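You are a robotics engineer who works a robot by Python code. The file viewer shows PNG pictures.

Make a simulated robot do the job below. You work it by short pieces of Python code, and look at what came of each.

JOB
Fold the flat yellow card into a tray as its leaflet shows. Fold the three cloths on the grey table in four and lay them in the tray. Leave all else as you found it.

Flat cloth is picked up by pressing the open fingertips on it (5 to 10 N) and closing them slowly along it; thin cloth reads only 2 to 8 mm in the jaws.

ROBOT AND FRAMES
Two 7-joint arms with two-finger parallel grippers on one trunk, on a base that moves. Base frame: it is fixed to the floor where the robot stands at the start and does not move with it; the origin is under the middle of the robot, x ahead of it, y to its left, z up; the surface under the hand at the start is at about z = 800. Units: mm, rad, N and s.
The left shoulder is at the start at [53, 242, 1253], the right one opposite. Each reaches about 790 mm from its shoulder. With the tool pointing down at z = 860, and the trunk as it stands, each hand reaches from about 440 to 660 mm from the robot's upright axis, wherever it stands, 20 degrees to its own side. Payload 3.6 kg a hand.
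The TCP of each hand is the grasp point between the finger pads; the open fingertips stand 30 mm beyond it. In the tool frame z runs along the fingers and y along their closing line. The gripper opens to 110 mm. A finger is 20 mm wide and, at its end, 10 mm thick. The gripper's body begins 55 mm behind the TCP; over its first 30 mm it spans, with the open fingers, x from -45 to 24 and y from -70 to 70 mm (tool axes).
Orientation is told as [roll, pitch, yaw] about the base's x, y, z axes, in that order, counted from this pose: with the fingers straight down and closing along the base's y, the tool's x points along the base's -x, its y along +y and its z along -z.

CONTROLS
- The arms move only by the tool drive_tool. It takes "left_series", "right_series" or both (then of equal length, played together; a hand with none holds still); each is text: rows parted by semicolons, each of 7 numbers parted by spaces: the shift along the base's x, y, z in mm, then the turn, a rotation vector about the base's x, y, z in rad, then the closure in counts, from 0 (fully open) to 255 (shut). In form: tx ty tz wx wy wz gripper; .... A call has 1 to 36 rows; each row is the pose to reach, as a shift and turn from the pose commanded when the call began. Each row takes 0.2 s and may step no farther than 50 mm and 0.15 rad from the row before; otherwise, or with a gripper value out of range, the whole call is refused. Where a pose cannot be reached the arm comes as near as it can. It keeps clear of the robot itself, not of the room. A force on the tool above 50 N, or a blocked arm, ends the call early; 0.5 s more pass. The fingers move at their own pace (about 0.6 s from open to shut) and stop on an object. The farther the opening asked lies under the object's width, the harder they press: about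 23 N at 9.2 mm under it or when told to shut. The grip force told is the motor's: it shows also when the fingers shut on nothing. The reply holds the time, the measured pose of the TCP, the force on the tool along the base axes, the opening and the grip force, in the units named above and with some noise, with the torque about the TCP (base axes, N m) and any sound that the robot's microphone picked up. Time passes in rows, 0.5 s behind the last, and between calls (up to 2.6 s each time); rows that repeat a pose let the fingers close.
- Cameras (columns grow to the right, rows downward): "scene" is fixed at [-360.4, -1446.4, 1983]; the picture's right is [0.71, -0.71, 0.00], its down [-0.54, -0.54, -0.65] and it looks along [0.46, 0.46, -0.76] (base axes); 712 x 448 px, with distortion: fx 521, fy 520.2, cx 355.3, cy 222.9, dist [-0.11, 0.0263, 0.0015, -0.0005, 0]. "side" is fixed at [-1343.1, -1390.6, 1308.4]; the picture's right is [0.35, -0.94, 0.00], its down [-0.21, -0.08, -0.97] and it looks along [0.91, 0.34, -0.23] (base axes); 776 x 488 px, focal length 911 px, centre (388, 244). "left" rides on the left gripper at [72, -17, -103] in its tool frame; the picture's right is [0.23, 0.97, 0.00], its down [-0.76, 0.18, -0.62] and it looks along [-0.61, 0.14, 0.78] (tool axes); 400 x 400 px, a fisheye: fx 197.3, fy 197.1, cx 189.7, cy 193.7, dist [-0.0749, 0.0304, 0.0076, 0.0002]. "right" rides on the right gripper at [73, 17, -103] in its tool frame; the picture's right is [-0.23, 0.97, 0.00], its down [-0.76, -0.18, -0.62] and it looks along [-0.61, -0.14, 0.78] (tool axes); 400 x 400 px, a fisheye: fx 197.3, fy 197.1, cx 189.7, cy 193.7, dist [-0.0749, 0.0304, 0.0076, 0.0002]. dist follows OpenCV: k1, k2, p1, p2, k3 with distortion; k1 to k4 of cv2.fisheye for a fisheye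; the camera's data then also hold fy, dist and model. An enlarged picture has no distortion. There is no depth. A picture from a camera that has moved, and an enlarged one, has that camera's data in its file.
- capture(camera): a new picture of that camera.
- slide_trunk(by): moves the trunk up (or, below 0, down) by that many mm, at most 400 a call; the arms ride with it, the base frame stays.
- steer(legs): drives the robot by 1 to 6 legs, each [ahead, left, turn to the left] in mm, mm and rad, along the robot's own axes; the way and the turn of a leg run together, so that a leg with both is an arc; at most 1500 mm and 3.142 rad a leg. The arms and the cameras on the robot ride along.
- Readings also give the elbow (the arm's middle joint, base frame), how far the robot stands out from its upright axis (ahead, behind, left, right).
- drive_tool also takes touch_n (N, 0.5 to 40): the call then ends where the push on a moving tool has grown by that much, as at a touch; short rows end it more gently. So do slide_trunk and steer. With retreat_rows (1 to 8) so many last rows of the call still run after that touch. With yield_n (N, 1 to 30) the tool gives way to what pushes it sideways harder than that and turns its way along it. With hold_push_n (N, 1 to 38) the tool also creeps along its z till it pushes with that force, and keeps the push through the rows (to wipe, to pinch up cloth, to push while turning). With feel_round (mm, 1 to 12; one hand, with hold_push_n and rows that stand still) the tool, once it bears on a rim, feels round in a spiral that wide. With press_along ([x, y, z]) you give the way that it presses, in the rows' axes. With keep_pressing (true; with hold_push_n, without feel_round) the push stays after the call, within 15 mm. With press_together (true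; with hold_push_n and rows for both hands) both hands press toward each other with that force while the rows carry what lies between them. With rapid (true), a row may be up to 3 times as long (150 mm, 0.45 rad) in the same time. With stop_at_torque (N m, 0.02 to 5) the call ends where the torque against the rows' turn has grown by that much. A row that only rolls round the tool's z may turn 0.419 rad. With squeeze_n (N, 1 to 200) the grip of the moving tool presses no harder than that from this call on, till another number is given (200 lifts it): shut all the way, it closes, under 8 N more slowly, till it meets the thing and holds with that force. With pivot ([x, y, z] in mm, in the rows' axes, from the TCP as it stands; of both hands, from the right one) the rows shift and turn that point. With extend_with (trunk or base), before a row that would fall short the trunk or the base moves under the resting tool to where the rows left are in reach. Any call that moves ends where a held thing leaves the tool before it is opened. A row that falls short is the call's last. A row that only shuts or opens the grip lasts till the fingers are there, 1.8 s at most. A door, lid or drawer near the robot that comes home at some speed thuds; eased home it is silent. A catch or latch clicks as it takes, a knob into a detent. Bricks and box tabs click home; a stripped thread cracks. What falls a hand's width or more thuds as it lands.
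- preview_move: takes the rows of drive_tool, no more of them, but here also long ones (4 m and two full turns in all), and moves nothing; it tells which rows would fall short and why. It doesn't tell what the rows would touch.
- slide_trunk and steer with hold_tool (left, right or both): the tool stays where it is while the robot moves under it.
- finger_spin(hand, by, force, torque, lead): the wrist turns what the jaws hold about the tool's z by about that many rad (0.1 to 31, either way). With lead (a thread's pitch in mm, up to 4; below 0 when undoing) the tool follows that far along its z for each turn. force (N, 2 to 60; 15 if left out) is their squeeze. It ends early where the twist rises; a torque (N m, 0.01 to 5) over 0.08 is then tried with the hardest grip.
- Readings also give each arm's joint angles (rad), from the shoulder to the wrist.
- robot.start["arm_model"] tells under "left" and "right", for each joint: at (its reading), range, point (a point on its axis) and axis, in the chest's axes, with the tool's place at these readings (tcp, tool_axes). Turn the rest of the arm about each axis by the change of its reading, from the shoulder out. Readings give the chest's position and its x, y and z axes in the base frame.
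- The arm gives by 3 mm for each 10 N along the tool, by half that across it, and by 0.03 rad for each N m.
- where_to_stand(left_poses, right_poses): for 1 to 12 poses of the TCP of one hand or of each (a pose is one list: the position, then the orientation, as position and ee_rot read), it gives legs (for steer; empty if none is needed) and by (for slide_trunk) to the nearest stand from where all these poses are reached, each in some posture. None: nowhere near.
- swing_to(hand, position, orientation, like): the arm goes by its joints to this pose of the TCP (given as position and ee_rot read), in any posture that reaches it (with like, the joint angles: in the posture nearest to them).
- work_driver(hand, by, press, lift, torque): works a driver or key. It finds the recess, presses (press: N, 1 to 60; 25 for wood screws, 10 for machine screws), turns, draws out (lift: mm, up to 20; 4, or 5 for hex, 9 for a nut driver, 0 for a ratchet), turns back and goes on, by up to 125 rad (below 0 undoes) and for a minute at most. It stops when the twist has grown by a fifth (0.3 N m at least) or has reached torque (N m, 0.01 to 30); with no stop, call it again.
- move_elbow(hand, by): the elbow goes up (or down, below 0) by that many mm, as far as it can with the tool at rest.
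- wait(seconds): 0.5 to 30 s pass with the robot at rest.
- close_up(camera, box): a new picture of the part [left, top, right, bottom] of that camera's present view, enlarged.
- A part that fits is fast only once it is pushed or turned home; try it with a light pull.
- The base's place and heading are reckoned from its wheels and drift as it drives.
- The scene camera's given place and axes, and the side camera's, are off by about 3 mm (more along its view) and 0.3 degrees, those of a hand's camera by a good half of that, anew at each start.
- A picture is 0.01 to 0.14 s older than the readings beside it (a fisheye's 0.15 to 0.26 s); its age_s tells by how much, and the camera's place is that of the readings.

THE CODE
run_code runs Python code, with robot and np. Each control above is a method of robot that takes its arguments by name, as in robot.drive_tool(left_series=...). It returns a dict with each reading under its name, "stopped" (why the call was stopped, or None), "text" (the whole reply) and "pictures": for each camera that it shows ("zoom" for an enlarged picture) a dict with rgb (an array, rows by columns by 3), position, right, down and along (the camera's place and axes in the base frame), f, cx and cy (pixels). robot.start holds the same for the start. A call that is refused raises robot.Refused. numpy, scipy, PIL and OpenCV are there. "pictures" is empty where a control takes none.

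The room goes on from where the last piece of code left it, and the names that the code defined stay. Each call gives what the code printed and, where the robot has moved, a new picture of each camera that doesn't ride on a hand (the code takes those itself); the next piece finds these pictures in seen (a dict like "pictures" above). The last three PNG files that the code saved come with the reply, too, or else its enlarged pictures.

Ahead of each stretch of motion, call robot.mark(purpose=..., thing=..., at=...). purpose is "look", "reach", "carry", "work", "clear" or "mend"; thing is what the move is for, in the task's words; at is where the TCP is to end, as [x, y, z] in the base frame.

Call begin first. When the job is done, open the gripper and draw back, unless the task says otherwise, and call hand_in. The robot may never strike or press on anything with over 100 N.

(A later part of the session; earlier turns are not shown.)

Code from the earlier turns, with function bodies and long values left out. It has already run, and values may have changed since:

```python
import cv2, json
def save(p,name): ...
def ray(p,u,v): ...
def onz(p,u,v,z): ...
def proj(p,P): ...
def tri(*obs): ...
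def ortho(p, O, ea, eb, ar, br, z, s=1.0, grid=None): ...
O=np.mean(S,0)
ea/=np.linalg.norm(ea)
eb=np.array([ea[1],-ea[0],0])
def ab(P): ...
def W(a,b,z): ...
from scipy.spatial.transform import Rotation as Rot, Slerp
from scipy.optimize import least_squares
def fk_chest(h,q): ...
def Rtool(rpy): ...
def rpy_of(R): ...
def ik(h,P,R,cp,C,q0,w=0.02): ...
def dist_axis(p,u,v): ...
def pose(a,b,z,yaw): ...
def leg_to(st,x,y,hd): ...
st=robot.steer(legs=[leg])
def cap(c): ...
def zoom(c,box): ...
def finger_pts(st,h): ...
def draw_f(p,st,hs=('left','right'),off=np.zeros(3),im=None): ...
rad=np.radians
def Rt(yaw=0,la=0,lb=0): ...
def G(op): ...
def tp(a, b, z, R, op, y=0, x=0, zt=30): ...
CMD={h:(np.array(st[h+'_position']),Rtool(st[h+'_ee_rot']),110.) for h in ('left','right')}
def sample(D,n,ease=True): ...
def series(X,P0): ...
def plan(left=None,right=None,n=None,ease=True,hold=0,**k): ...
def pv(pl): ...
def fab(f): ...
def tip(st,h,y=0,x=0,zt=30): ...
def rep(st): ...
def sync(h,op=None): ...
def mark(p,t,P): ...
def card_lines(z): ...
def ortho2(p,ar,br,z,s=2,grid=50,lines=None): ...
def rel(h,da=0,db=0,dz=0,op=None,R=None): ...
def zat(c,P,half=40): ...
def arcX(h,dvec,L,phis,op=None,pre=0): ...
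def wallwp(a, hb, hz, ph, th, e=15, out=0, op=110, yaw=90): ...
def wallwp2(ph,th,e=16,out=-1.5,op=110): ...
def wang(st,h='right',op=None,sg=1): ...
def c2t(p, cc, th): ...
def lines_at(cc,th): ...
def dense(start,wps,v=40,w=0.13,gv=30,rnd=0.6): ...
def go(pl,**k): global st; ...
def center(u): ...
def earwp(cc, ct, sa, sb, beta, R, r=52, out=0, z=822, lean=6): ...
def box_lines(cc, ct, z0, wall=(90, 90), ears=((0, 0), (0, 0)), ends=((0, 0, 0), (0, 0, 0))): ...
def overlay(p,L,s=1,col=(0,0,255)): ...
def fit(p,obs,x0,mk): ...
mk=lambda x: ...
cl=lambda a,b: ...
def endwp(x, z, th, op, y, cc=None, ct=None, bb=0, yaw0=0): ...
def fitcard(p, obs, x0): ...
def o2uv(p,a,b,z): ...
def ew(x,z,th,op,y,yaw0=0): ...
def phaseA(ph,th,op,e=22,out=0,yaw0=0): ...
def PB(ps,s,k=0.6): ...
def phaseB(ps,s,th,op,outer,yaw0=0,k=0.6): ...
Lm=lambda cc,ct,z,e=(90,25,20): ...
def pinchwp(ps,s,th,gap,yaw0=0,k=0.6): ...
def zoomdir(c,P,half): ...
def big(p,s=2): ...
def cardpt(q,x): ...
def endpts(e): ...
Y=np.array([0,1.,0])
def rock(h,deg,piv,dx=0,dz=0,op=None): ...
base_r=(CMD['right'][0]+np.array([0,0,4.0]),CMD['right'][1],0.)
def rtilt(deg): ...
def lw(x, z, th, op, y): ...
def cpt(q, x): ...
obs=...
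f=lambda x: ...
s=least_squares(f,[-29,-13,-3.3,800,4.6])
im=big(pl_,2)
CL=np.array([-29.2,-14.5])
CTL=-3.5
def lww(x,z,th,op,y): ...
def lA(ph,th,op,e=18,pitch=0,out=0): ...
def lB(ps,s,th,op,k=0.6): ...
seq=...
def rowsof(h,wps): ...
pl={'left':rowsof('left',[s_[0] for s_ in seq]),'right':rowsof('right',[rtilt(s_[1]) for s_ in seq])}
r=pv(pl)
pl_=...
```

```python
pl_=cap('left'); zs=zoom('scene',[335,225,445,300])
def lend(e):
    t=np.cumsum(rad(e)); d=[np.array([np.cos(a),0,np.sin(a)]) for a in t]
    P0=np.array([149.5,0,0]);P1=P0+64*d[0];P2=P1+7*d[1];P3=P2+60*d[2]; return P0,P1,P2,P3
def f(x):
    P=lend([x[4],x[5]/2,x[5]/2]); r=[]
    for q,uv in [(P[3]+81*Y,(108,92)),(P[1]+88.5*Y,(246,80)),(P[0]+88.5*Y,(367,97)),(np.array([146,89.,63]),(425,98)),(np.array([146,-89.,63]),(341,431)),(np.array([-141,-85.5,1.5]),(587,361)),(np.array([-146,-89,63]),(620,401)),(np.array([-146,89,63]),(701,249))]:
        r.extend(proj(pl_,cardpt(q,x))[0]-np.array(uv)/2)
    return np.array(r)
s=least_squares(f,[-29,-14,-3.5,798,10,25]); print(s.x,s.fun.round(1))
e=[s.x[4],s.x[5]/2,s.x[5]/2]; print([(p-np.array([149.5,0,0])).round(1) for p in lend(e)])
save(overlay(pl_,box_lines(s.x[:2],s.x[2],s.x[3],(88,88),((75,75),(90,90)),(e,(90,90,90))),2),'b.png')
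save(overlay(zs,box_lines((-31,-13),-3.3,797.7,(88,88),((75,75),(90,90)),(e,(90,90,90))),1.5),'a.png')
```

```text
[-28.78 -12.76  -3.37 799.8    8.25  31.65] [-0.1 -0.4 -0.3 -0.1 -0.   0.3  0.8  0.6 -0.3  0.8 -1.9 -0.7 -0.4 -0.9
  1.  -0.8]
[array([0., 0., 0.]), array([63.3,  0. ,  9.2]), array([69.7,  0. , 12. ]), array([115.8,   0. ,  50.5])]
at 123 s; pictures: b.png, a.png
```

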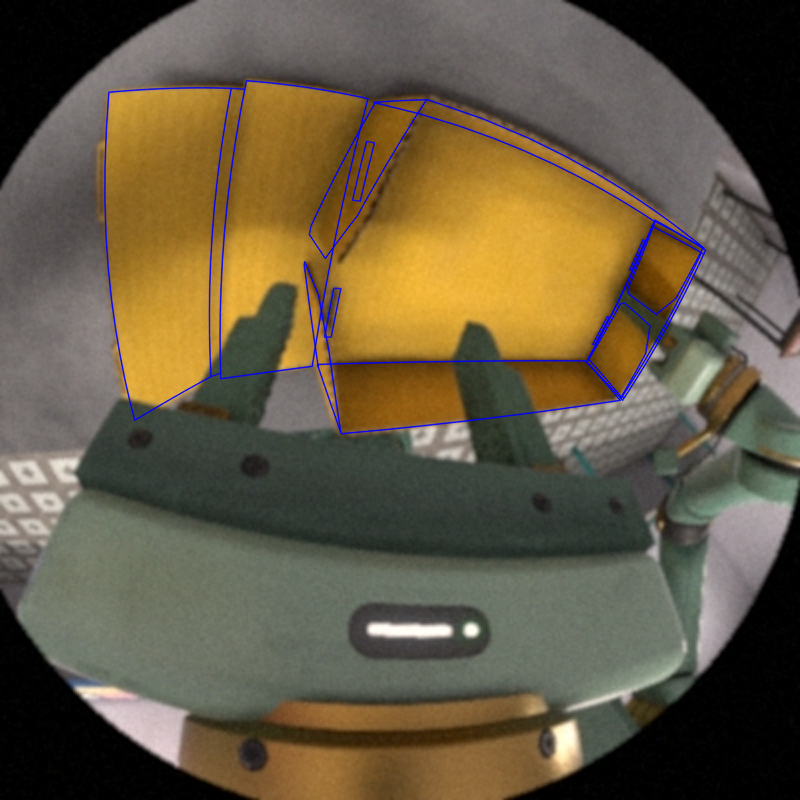

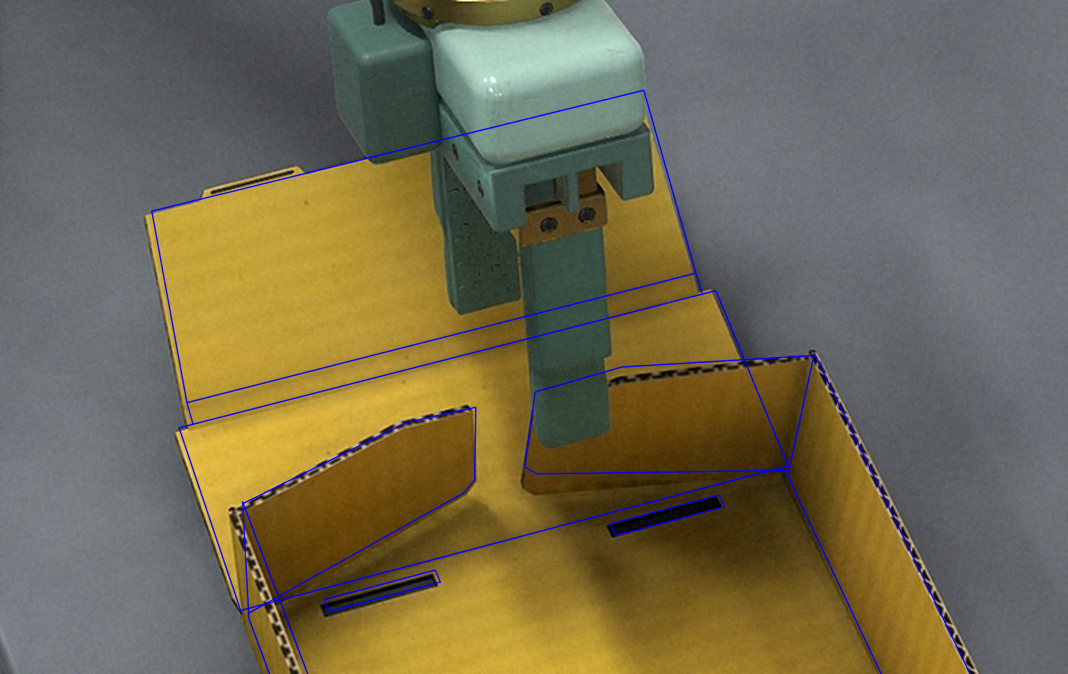

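```python
CL=np.array([-28.8,-13.0]);CTL=-3.4;Z0L=799.8
R18=Rt(180+CTL); cl=lambda a,b:c2t((a,b),CL,CTL)
ewp=lambda sb,b,**k:earwp(CL,CTL,1,sb,b,R18,z=822,lean=2.5 if sb<0 else 1.5,**k)
s0=ab(ewp(-1,72,r=52,out=7)[0])
wp=[tp(s0[0]-5,s0[1]+6,884,Rt(180+CTL,la=-8),20),tp(s0[0],s0[1],864,Rt(180+CTL,la=-2),0),tp(s0[0],s0[1],824,R18,0)]+[ewp(-1,b,r=52) for b in (85,105,125,145,162)]
pl=plan(left=wp,v=[20,20,22]+[20]*5,gv=25,rnd=0.3)
mark('mend','near left ear of the card',pl['left'][-1,:3]); go(pl)
pa=cap('left')
wp=[ewp(-1,135,r=60,out=2),ewp(-1,100,r=68,out=3),tp(*cl(181,-3),824,R18,0),tp(*cl(180,22),824,R18,0),ewp(1,80,r=52,out=4)]+[ewp(1,b,r=52) for b in (100,122,144,162)]
pl=plan(left=wp,v=22,rnd=0.3)
mark('mend','far left ear of the card',pl['left'][-1,:3]); go(pl)
pb=cap('left')
def lF(ph,ga,th,op,e=28,out=0,s=None):
    p=rad(ph);g=rad(ga);t=rad(th); D=lambda a:np.array([-np.cos(a),np.sin(a)]); al=p+g; n=np.array([-np.sin(al),-np.cos(al)])
    H2=64*D(p)+7*D(p+g*0.55)
    T=H2+60*D(al)+1.5*n+e*np.array([np.sin(t),-np.cos(t)]) if (ph+ga<90-th and s is None) else H2+(60-e if s is None else s)*D(al)+1.5*n
    return lww(T[0]-out,T[1],th,op,op/2+10)
P=ab(CMD['left'][0])
wp=[tp(P[0]+12,P[1]-14,850,R18,0),tp(P[0]+40,P[1]-35,886,Rt(180+CTL,la=-5),0),lww(-80,88,20,0,10),lww(-130,72,28,0,10),lww(-127,35,30,0,10),lF(8.2,31.7,30,0,out=10)]
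pl=plan(left=wp,v=[25,30,32,30,22,14],rnd=0.35)
mark('mend','left end wall of the card',pl['left'][-1,:3]); go(pl)
zs=zoom('scene',[335,225,445,300]); save(overlay(zs,box_lines((-31,-13),-3.3,797.7,(86,88),((85,85),(90,90)),(e,(90,90,90))),1.5),'a.png')
pl_=cap('left')
save(np.hstack([big(pa,1.2),big(pb,1.2),overlay(pl_,box_lines(CL,CTL,Z0L-2.3,(86,88),((85,85),(90,90)),(e,(90,90,90))),1.2)]),'b.png')
```

```text
t 125.7 stopped: None
  left tip [ 75.08 -65.9  821.5 ] rpy [  0.2   0.3 176.5] F(a,b,z) [0.7  0.34 0.4 ] T [-0.01 -0.04  0.  ] op 0.0 gf 18.2
  right tip [-169.95  -26.71  807.5 ] rpy [-0.6 -0.1 -3. ] F(a,b,z) [-1.64 -0.47  3.7 ] T [0.34 0.44 0.05] op 9.1 gf 22.8
  > left joints allow a turn about the tool's z of: [4.363, -2.269]
  > stops so far: 2, the hardest at 63 N
t 128.5 stopped: None
  left tip [ 68.21  52.68 822.  ] rpy [  0.    0.  176.5] F(a,b,z) [ 0.82 -0.37  0.2 ] T [-0.02 -0.06 -0.01] op 0.0 gf 18.4
  right tip [-169.91  -26.62  807.5 ] rpy [-0.6 -0.1 -3.2] F(a,b,z) [-0.94  0.1   1.8 ] T [-0.15  0.58  0.07] op 9.1 gf 23.1
  > left joints allow a turn about the tool's z of: [3.665, -2.618]
  > stops so far: 2, the hardest at 63 N
t 131.7 stopped: None
  left tip [241.65   3.13 817.24] rpy [ 30.1   0.1 176.3] F(a,b,z) [ 0.51 -0.34  0.4 ] T [-0.04 -0.04  0.03] op 0.0 gf 18.1
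  right tip [-169.69  -26.61  807.4 ] rpy [-0.6 -0.1 -3.2] F(a,b,z) [-0.52  0.56  1.7 ] T [0.14 0.53 0.04] op 9.1 gf 23.3
  > left joints allow a turn about the tool's z of: [2.967, -2.967]
  > stops so far: 2, the hardest at 63 N
at 132 s; pictures: scene, side, a.png, b.png
```

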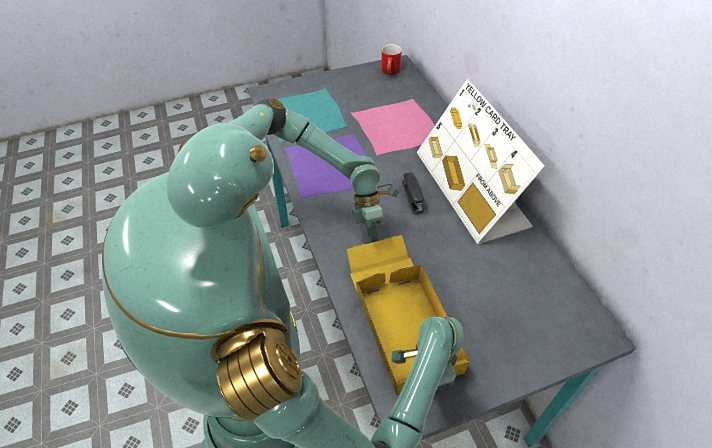

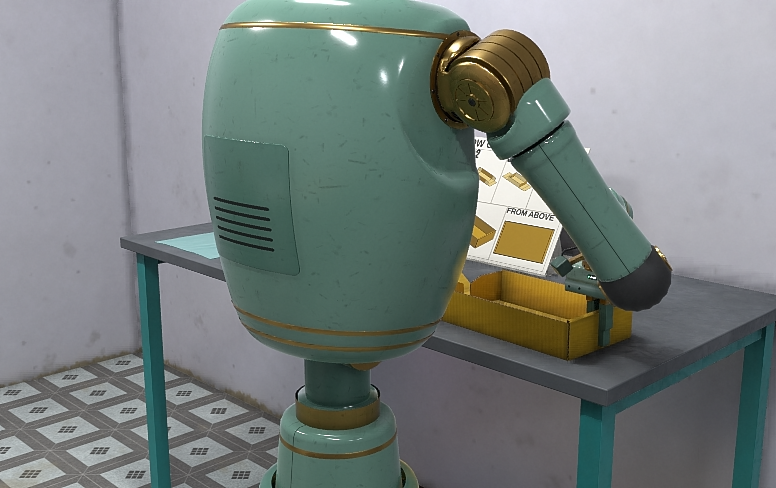

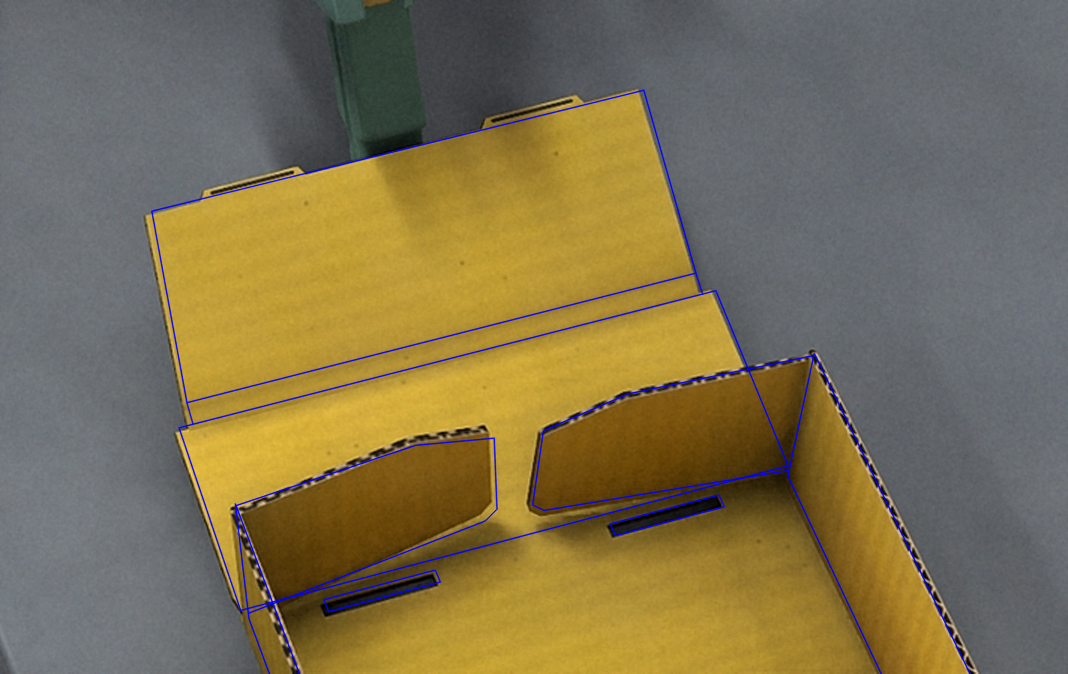

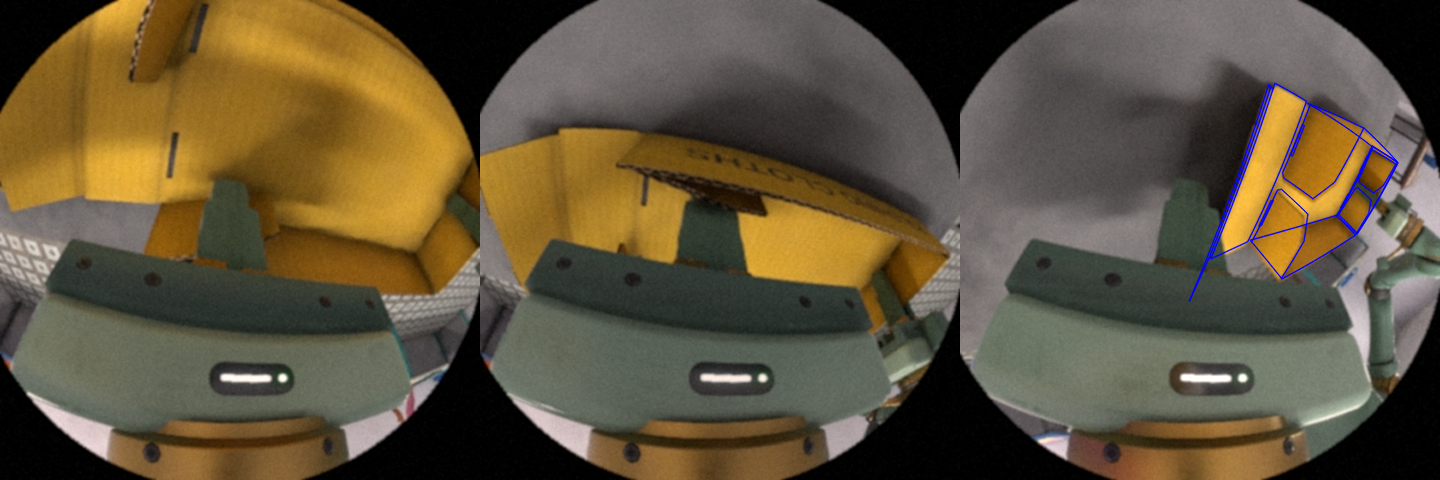

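```python
wp=[lF(8.2,31.7,30,0,out=0),lF(11,43,30,0),lF(18,47,30,0),lF(30,47,30,0),lF(42,47,28,0),lF(55,47,26,0)]
pl=plan(left=wp,v=12,rnd=0.3)
mark('work','left end wall of the card',lB(45,46,20,64)[0]); go(pl)
zs=zoom('scene',[335,225,445,300]); save(overlay(zs,box_lines((-31,-13),-3.3,797.7,(86,88),((85,85),(90,90)),((55,25,22),(90,90,90))),1.5),'a.png')
pl_=cap('left')
save(overlay(pl_,box_lines(CL,CTL,Z0L-2.3,(86,88),((85,85),(90,90)),((55,25,22),(90,90,90))),2),'b.png')
```

```text
t 134.3 stopped: None
  left tip [161.9   -0.71 884.47] rpy [ 26.1   0.1 176.7] F(a,b,z) [2.09 0.26 0.1 ] T [-0.02  0.01  0.02] op 0.0 gf 18.5
  right tip [-170.04  -26.67  807.4 ] rpy [-0.6 -0.1 -3. ] F(a,b,z) [-1.18  0.31  2.2 ] T [-0.23  0.4   0.06] op 9.1 gf 23.4
  > left joints allow a turn about the tool's z of: [3.491, -2.618]
  > stops so far: 2, the hardest at 63 N
at 134 s; pictures: scene, side, a.png, b.png
```

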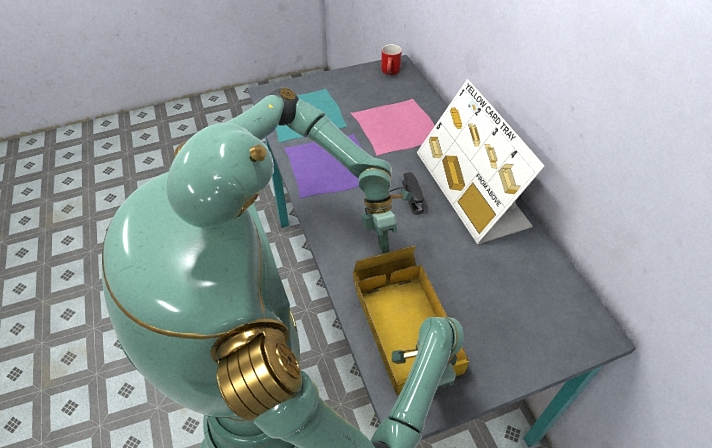

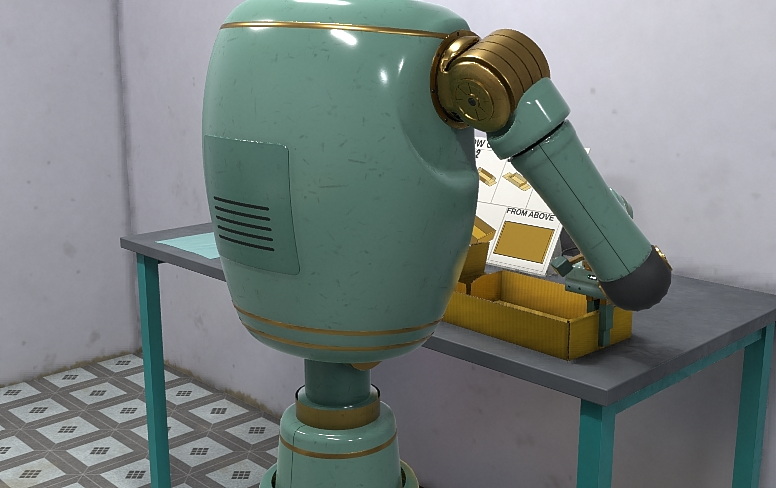

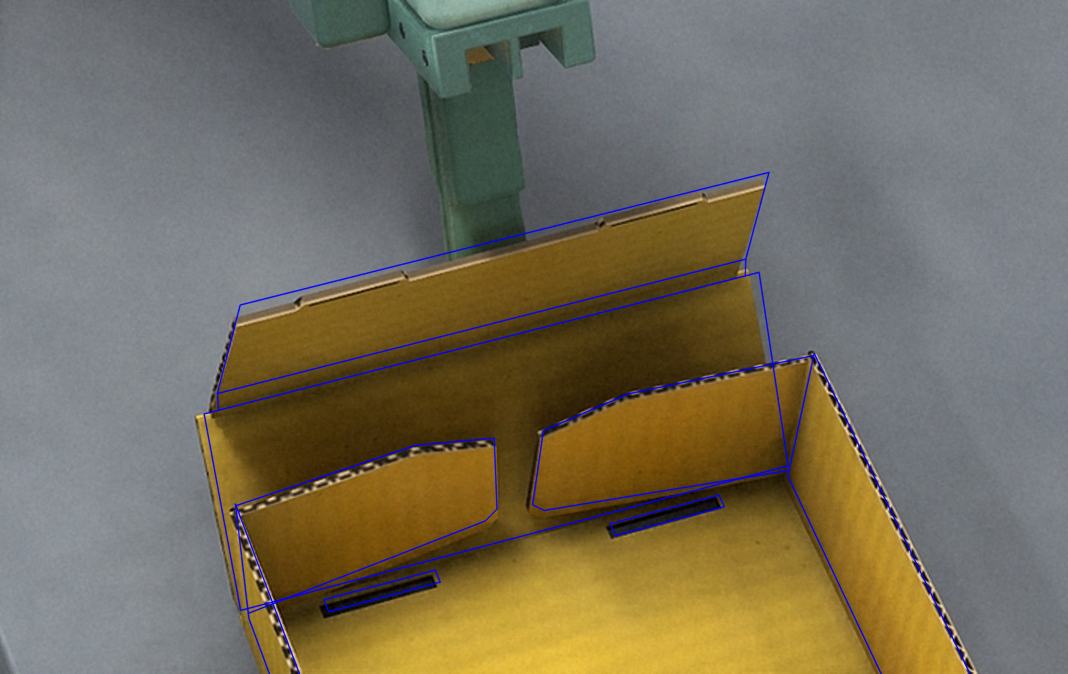

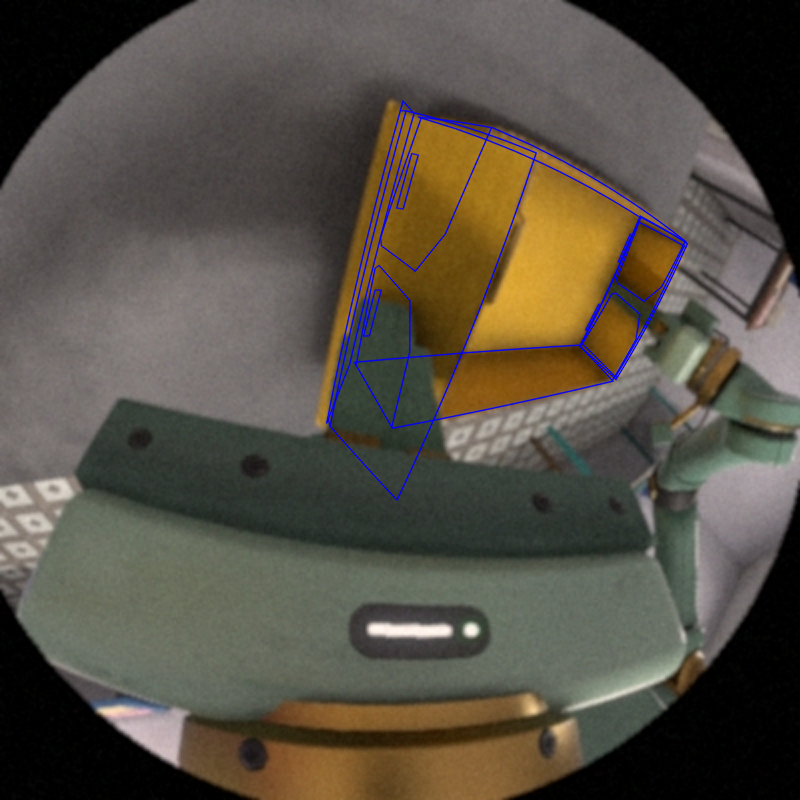

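```python
def lP(ps,s,th,gap,k=0.6):
    T=PB(ps,s,k)
    if th>=0: op=(T[0]+1.5+gap)/np.cos(rad(th))
    else: op=(T[0]+1.5+gap)*np.cos(rad(th))+(T[1]-64)*np.sin(rad(th))
    return lww(T[0],T[1],th,op,op/2)
wp=[lF(66,53,24,24,s=35),lF(79,55,22,48,s=40),lB(58,47,20,64),lP(75,41,20,12),lP(90,42,20,6),lP(105,43,17,2.5),lP(120,45,11,1.5)]
print([round(w[2],1) for w in wp])
pl=plan(left=wp,v=[13,13,13,9,9,9,9],gv=12,rnd=0.3)
mark('work','left inner wall of the card',pl['left'][-1,:3]); go(pl)
zs=zoom('scene',[335,225,445,300]); save(overlay(zs,box_lines((-31,-13),-3.3,797.7,(86,88),((90,90),(90,90)),((90,70,50),(90,90,90))),1.5),'a.png')
pl_=cap('left')
save(overlay(pl_,box_lines(CL,CTL,Z0L-0.8,(86,88),((90,90),(90,90)),((90,70,50),(90,90,90))),2),'b.png')
```

```text
[24, 48, 64, np.float64(61.4), np.float64(58.7), np.float64(54.5), np.float64(50.3)]
t 137.3 stopped: None
  left tip [ 98.06  -4.53 840.58] rpy [ 11.3   0.  176.5] F(a,b,z) [ 0.62 -0.83  3.5 ] T [ 0.01 -0.15 -0.02] op 51.5 gf 0.1
  right tip [-169.82  -26.66  807.4 ] rpy [-0.6 -0.1 -3. ] F(a,b,z) [-1.24  0.89  2.7 ] T [0.35 0.52 0.06] op 9.1 gf 22.4
  > left joints allow a turn about the tool's z of: [3.84, -2.618]
  > stops so far: 2, the hardest at 63 N
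at 137 s; pictures: scene, side, a.png, b.png
```

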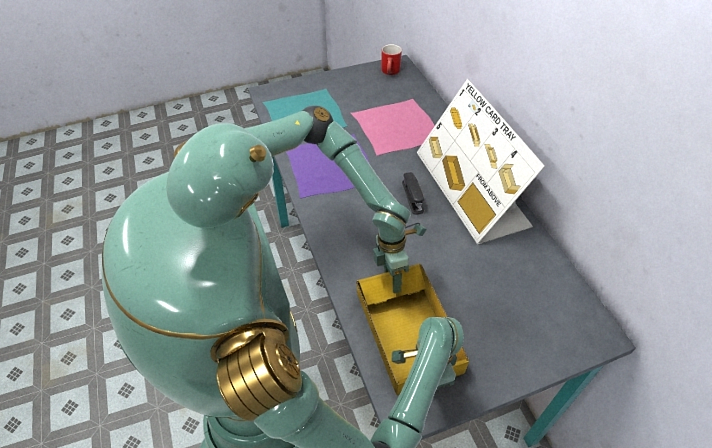

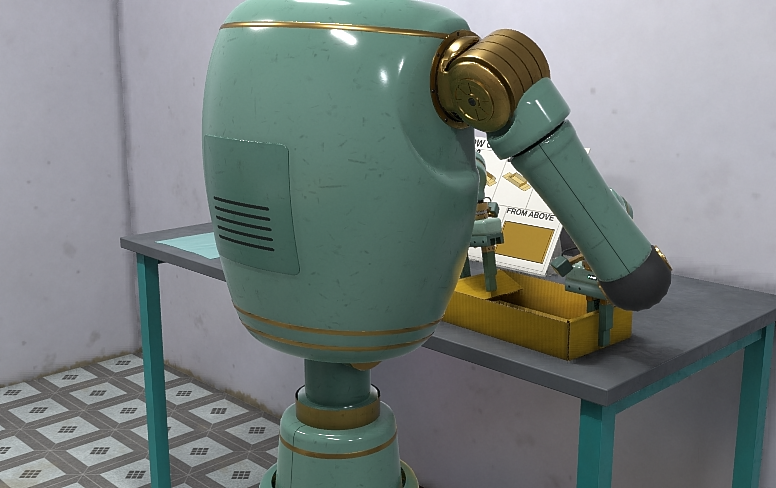

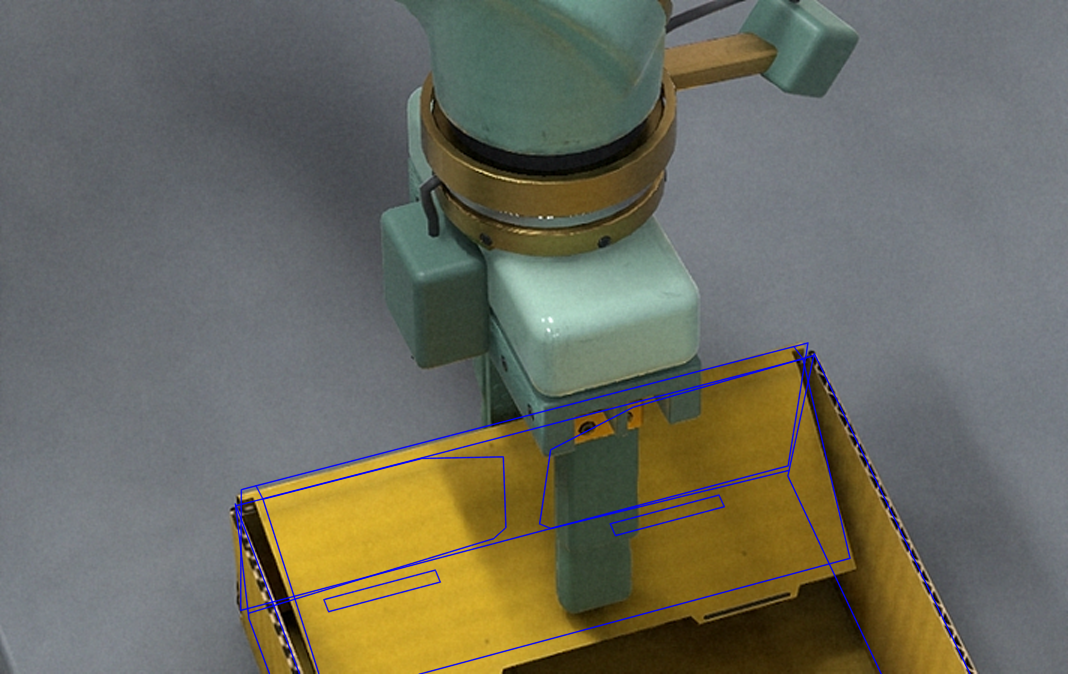

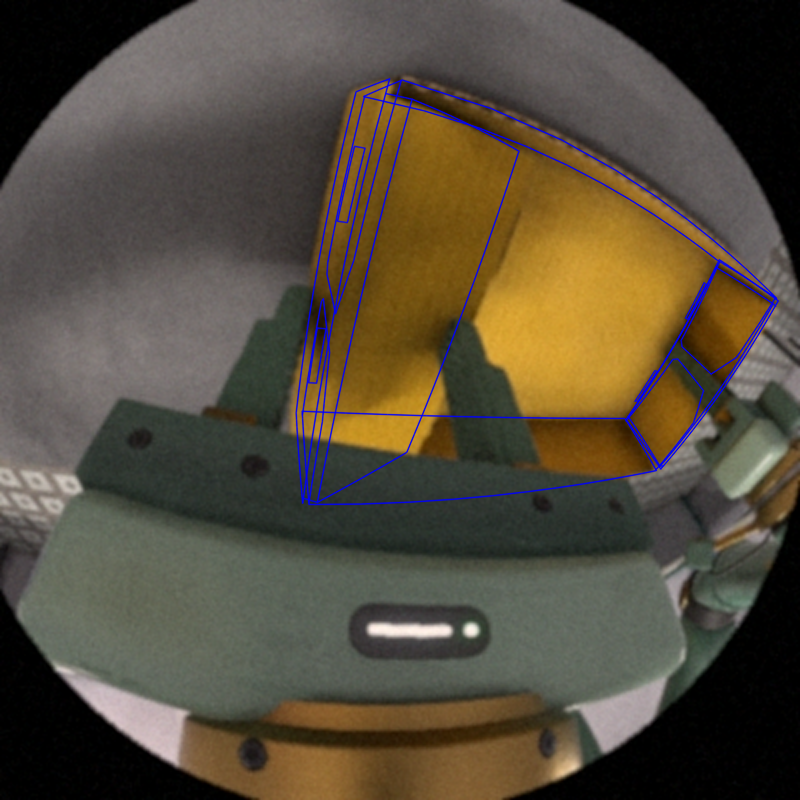

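```python
def lC(xi,zi,th,lead):
    op=(xi+1.5)*np.cos(rad(th))+min(0,np.sin(rad(th)))*(zi-64)
    w=lww(xi,zi,th,op,op/2); return (w[0],w[1],max(0,op-lead))
wp=[lP(130,47,7,1),lP(139,50,3,0.7),lP(148,52,-1.5,0.5),lP(155,54,-5,0.3,k=0.55),lC(25,12.5,-6,1.5),lC(21,12.5,-5.3,4),lC(17,12.5,-4.3,6),lC(13,12.5,-3,8),lC(10,12.5,-1.7,10),lC(8,12.7,-0.5,12),lC(8,12.7,0.5,12),lC(8,12.7,0.5,12)]
print([round(w[2],1) for w in wp]); X=rowsof('left',wp); print(np.linalg.norm(np.diff(np.vstack([CMD['left'][0],X[:,:3]]),axis=0),axis=1).round())
mark('work','left inner wall of the card',X[-1,:3]); go({'left':X})
zs=zoom('scene',[335,235,445,310]); save(big(zs,1.5),'a.png')
z1=zoomdir('left',W(105,50,825),60); save(big(z1,1.8),'b.png')
```

```text
[np.float64(46.7), np.float64(43.1), np.float64(38.9), np.float64(37.0), np.float64(30.2), np.float64(23.2), np.float64(16.3), np.float64(9.2), np.float64(3.0), 0, 0, 0]
[6. 6. 5. 4. 5. 2. 2. 2. 2. 1. 0. 0.]
t 140.2 stopped: None
  left tip [114.47  -3.21 818.81] rpy [  1.3   0.3 176.3] F(a,b,z) [-1.04 -3.04 15.3 ] T [-0.11 -0.37  0.06] op 14.6 gf 19.8
  right tip [-170.17  -27.79  807.4 ] rpy [-0.6  0.1 -3.2] F(a,b,z) [-1.89 -0.79  3.6 ] T [ 0.29  0.47 -0.02] op 9.1 gf 23.0
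  > left joints allow a turn about the tool's z of: [4.014, -2.618]
  > stops so far: 2, the hardest at 63 N
at 140 s; pictures: scene, side, a.png, b.png
```

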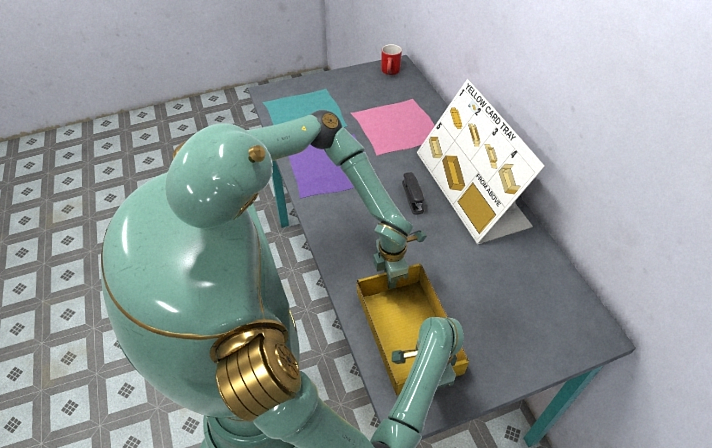

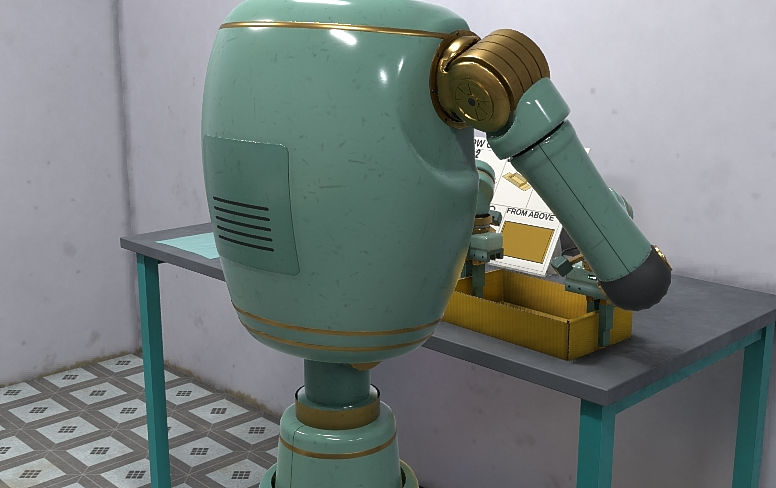

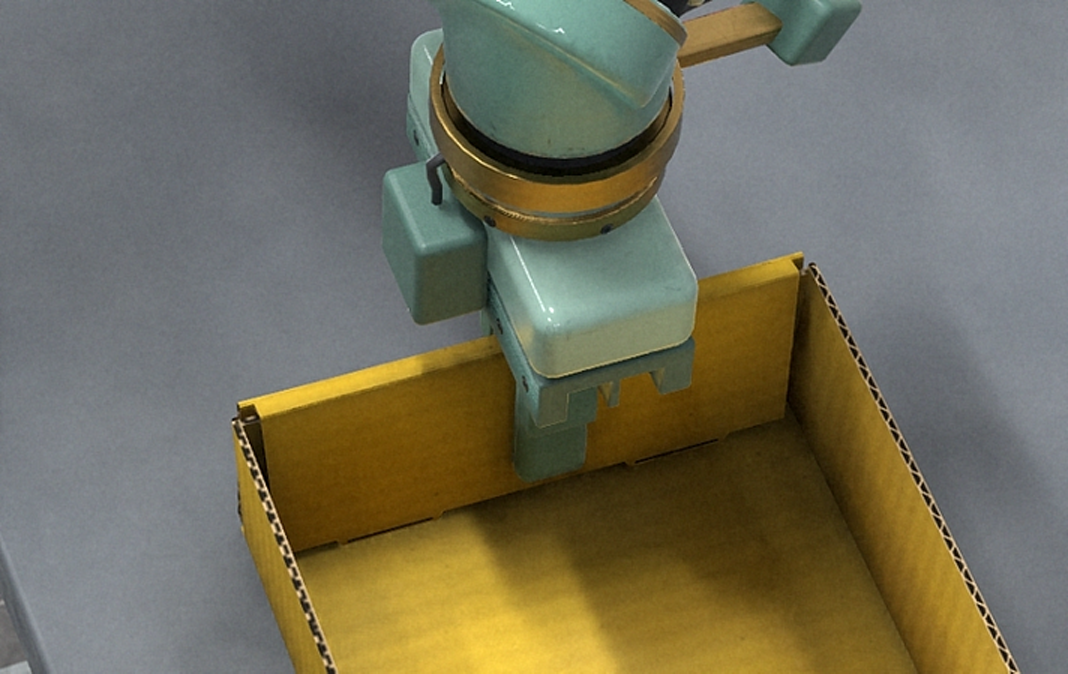

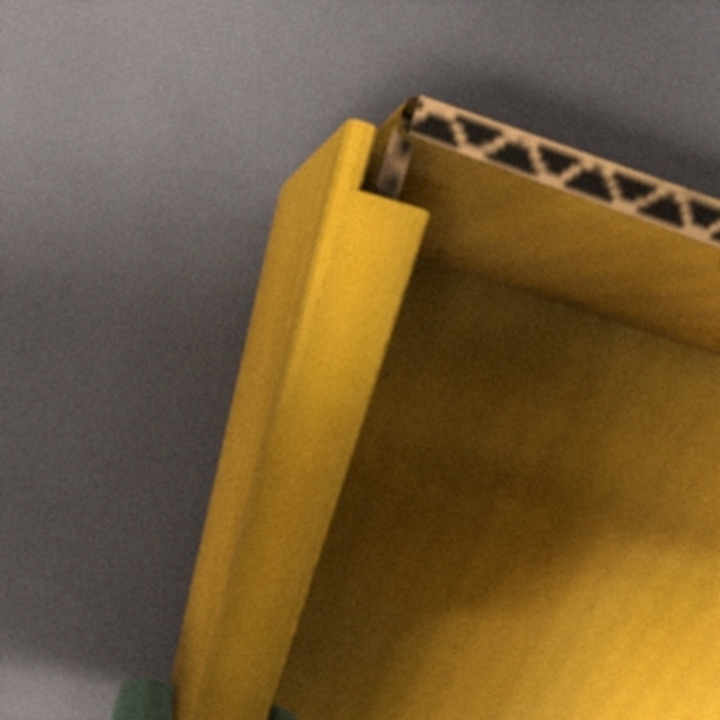

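```python
wp=[lww(6,17,-0.5,21,0),lww(5.5,14,-3,25,0),lww(5,10,-5,25,0),lww(5,8,-5,24,0),lww(4.3,8,-5,18,0),lww(3.5,8,-5,12,0),lww(2.8,8,-4.6,6,0),lww(2.5,8.2,-3.8,0,0),lww(2.8,8.6,-2.2,0,0),lww(3.4,8.9,-0.6,0,0),lww(3.8,9,0.6,0,0),lww(3.8,9,0.6,0,0)]
X=rowsof('left',wp)
mark('work','left inner wall of the card',X[-1,:3]); go({'left':X})
zs=zoom('scene',[335,235,445,310]); save(big(zs,1.5),'a.png')
```

```text
t 143.3 stopped: None
  left tip [116.9   -3.47 809.9 ] rpy [  0.1   0.  176.5] F(a,b,z) [ 2.38 -0.08  5.1 ] T [-0.08  0.19  0.02] op 9.0 gf 21.7
  right tip [-170.57  -26.96  807.6 ] rpy [-0.6  0.1 -3.2] F(a,b,z) [-2.6   0.07  1.7 ] T [-0.29  0.41 -0.01] op 9.1 gf 22.8
  > left joints allow a turn about the tool's z of: [4.014, -2.618]
  > stops so far: 2, the hardest at 63 N
at 143 s; pictures: scene, side, a.png
```

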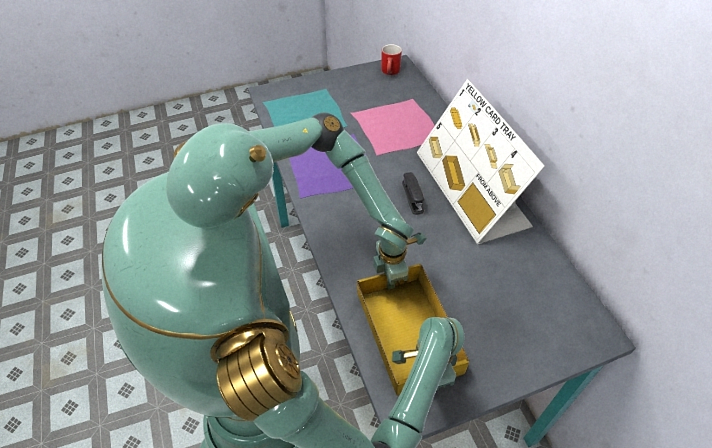

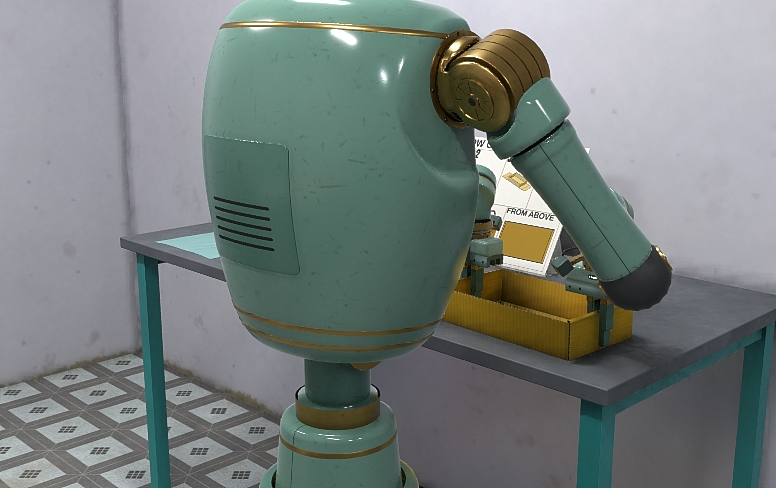

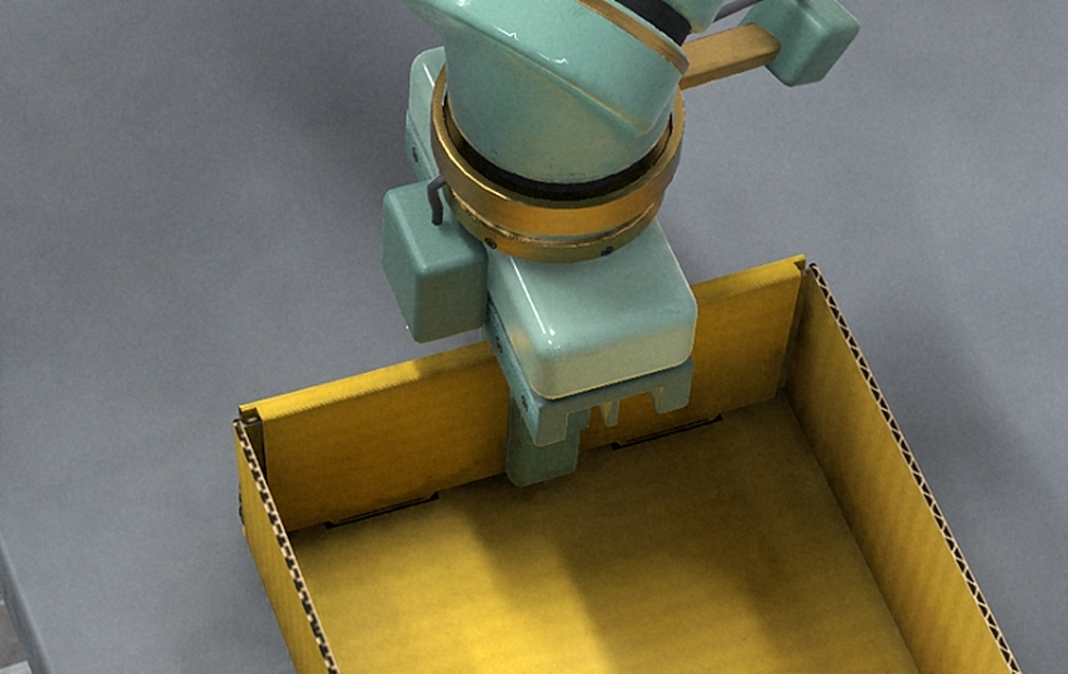

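```python
w_=rel('left',dz=-5.5)
mark('work','left inner wall of the card',w_[0])
pl=plan(left=[w_],n=4,ease=False); pl['left']=np.vstack([np.r_[CMD['left'][0],0,0,0,0][None],pl['left']])
go(pl,squeeze_n=9)
zs=zoom('scene',[335,235,445,310]); save(big(zs,1.5),'a.png')
zc=zoom('scene',[250,80,450,210]); 
save(ortho(zc,O,ea,eb,(280,1120),(-190,460),797,1.6,50),'b.png')
```

```text
t 144.9 stopped: None
  left tip [116.88  -3.26 806.4 ] rpy [  0.4  -0.1 176.5] F(a,b,z) [ 4.34 -1.08 10.5 ] T [-0.04  0.07 -0.04] op 9.6 gf 8.7
  right tip [-170.61  -27.05  807.5 ] rpy [-0.6  0.1 -3.2] F(a,b,z) [-3.69  0.57  1.4 ] T [0.08 0.44 0.02] op 9.1 gf 23.1
  > left joints allow a turn about the tool's z of: [4.014, -2.618]
  > heard: click, click
  > stops so far: 2, the hardest at 63 N
at 145 s; pictures: scene, side, a.png, b.png
```

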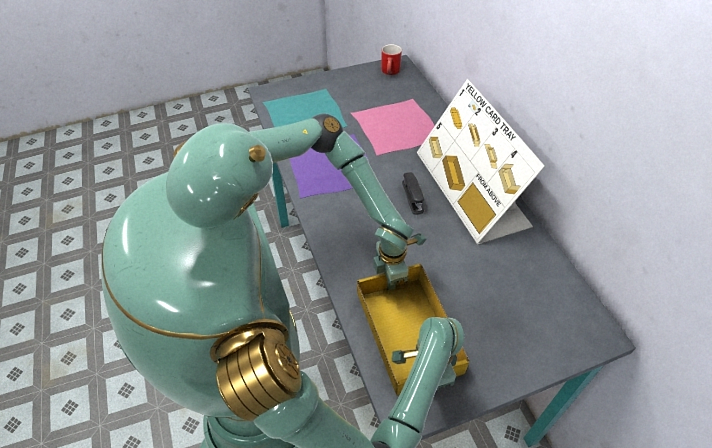

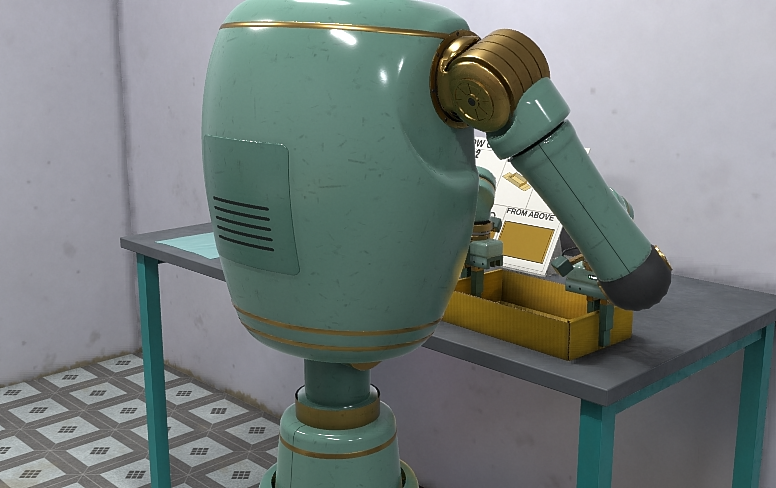

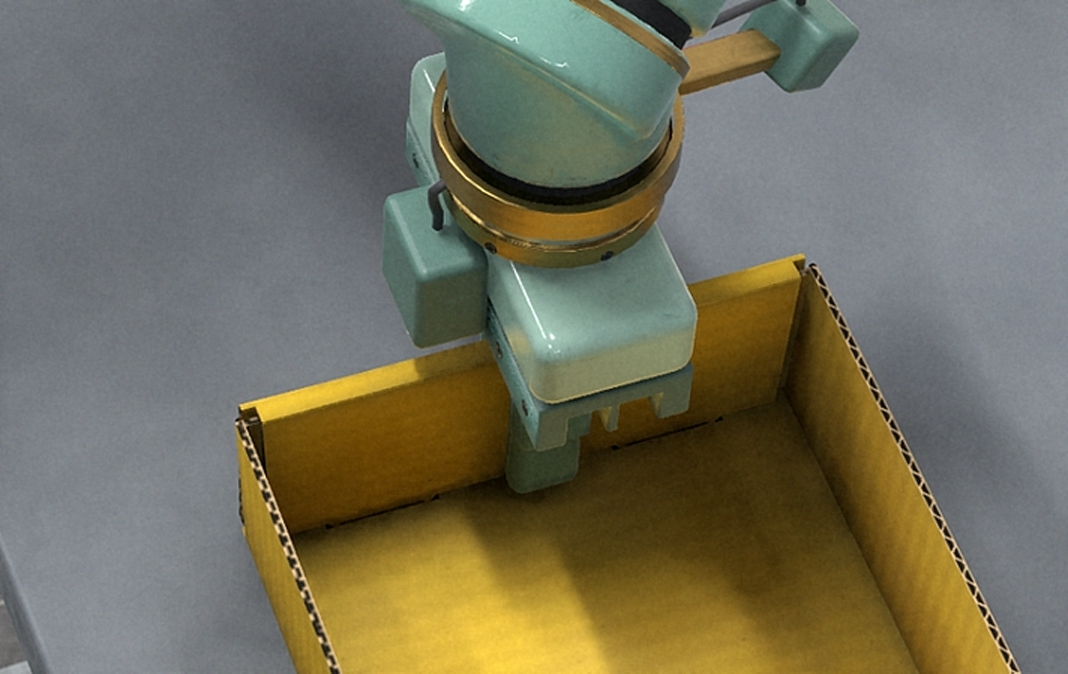

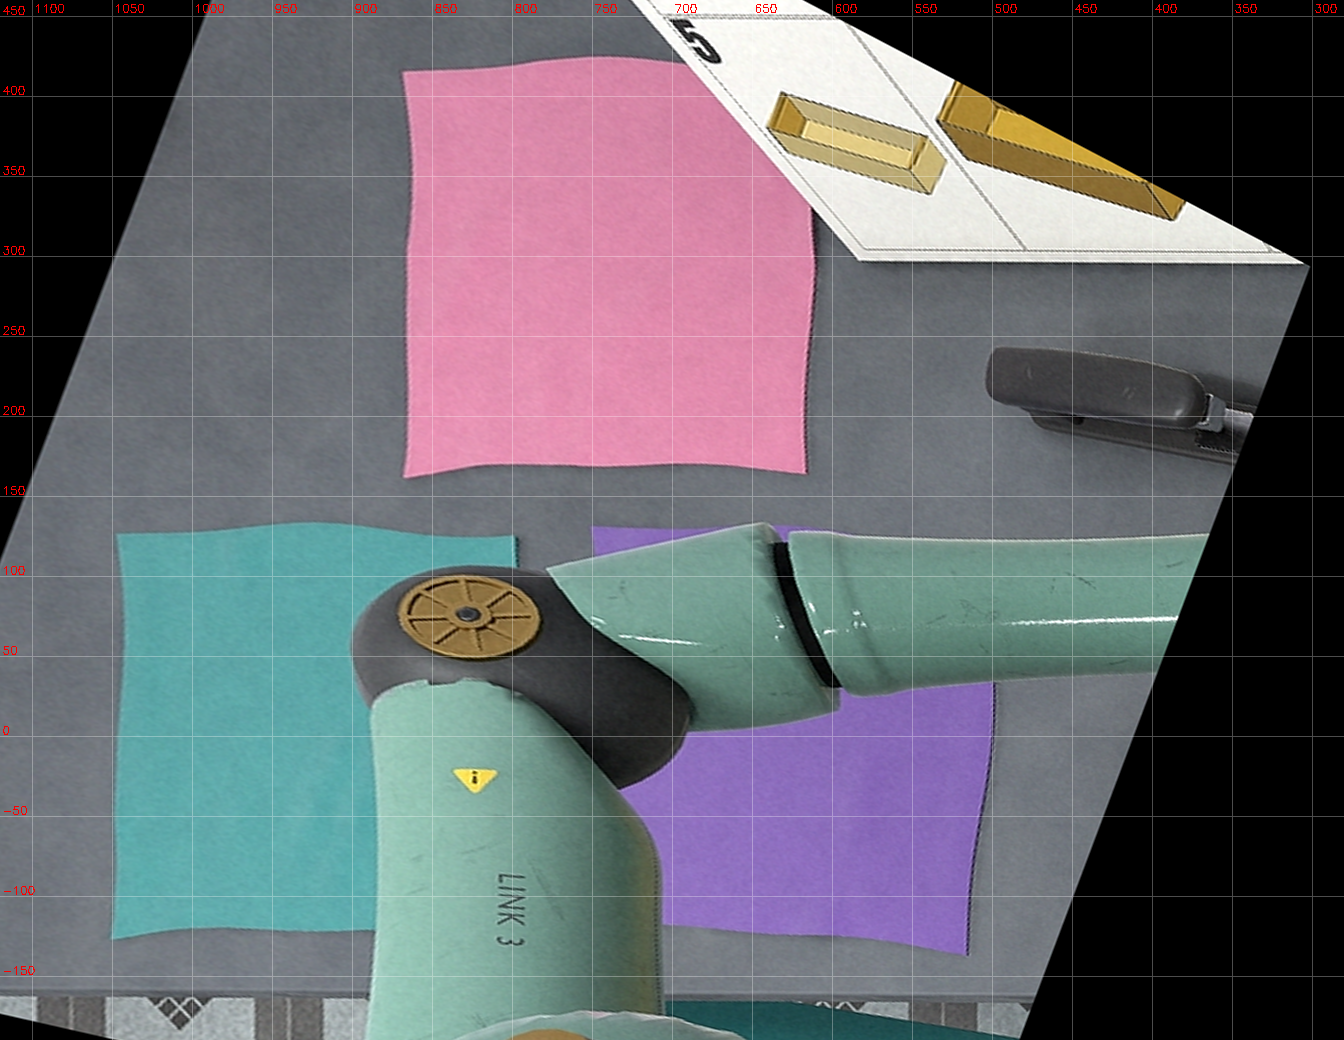

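```python
PL=tip(st,'left')
wl=[tp(PL[0],PL[1],807,R18,34),tp(PL[0],PL[1],850,R18,44),tp(PL[0]-3,PL[1],895,Rt(168),60),tp(60,-5,915,Rt(128),70),tp(20,-5,915,Rt(90),70)]
pl=plan(left=wl,v=28,gv=14,rnd=0.35); n=len(pl['left'])
up=(base_r[0]+np.array([0,0,14.]),Rt(0,la=1.0),0.)
XR=[]
for i in range(n):
    u=np.clip((i+1-0.55*n)/(0.45*n),0,1); u=3*u*u-2*u**3
    XR.append(np.r_[CMD['right'][0]*(1-u)+up[0]*u,u*Rot.from_matrix(up[1]@CMD['right'][1].T).as_rotvec(),0])
pl['right']=np.array(XR)
for i in range(n): print(i,ab(pl['left'][i,:3]).round(),pl['left'][i,6].round(),ab(pl['right'][i,:3]).round())
r=pv(pl)
```

```text
0 [117.  -4. 834.] 5.0 [-169.  -25.  837.]
1 [117.  -4. 835.] 17.0 [-169.  -25.  837.]
2 [117.  -3. 838.] 30.0 [-169.  -25.  837.]
3 [117.  -3. 858.] 39.0 [-169.  -25.  837.]
4 [116.  -3. 885.] 46.0 [-169.  -25.  837.]
5 [115.  -3. 912.] 55.0 [-169.  -25.  837.]
6 [109.  -3. 927.] 61.0 [-169.  -25.  837.]
7 [ 99.  -4. 930.] 63.0 [-169.  -25.  837.]
8 [ 89.  -4. 934.] 65.0 [-169.  -25.  837.]
9 [ 80.  -4. 938.] 66.0 [-169.  -25.  837.]
10 [ 70.  -5. 941.] 68.0 [-169.  -25.  837.]
11 [ 60.  -5. 944.] 70.0 [-169.  -25.  839.]
12 [ 52.  -5. 945.] 70.0 [-170.  -25.  841.]
13 [ 45.  -5. 945.] 70.0 [-170.  -25.  844.]
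14 [ 37.  -5. 945.] 70.0 [-170.  -25.  846.]
15 [ 30.  -5. 945.] 70.0 [-170.  -25.  849.]
16 [ 23.  -5. 945.] 70.0 [-170.  -25.  850.]
17 [ 20.  -5. 945.] 70.0 [-170.  -25.  851.]
18 rows: every row is in reach
at 145 s; pictures: scene, side
```

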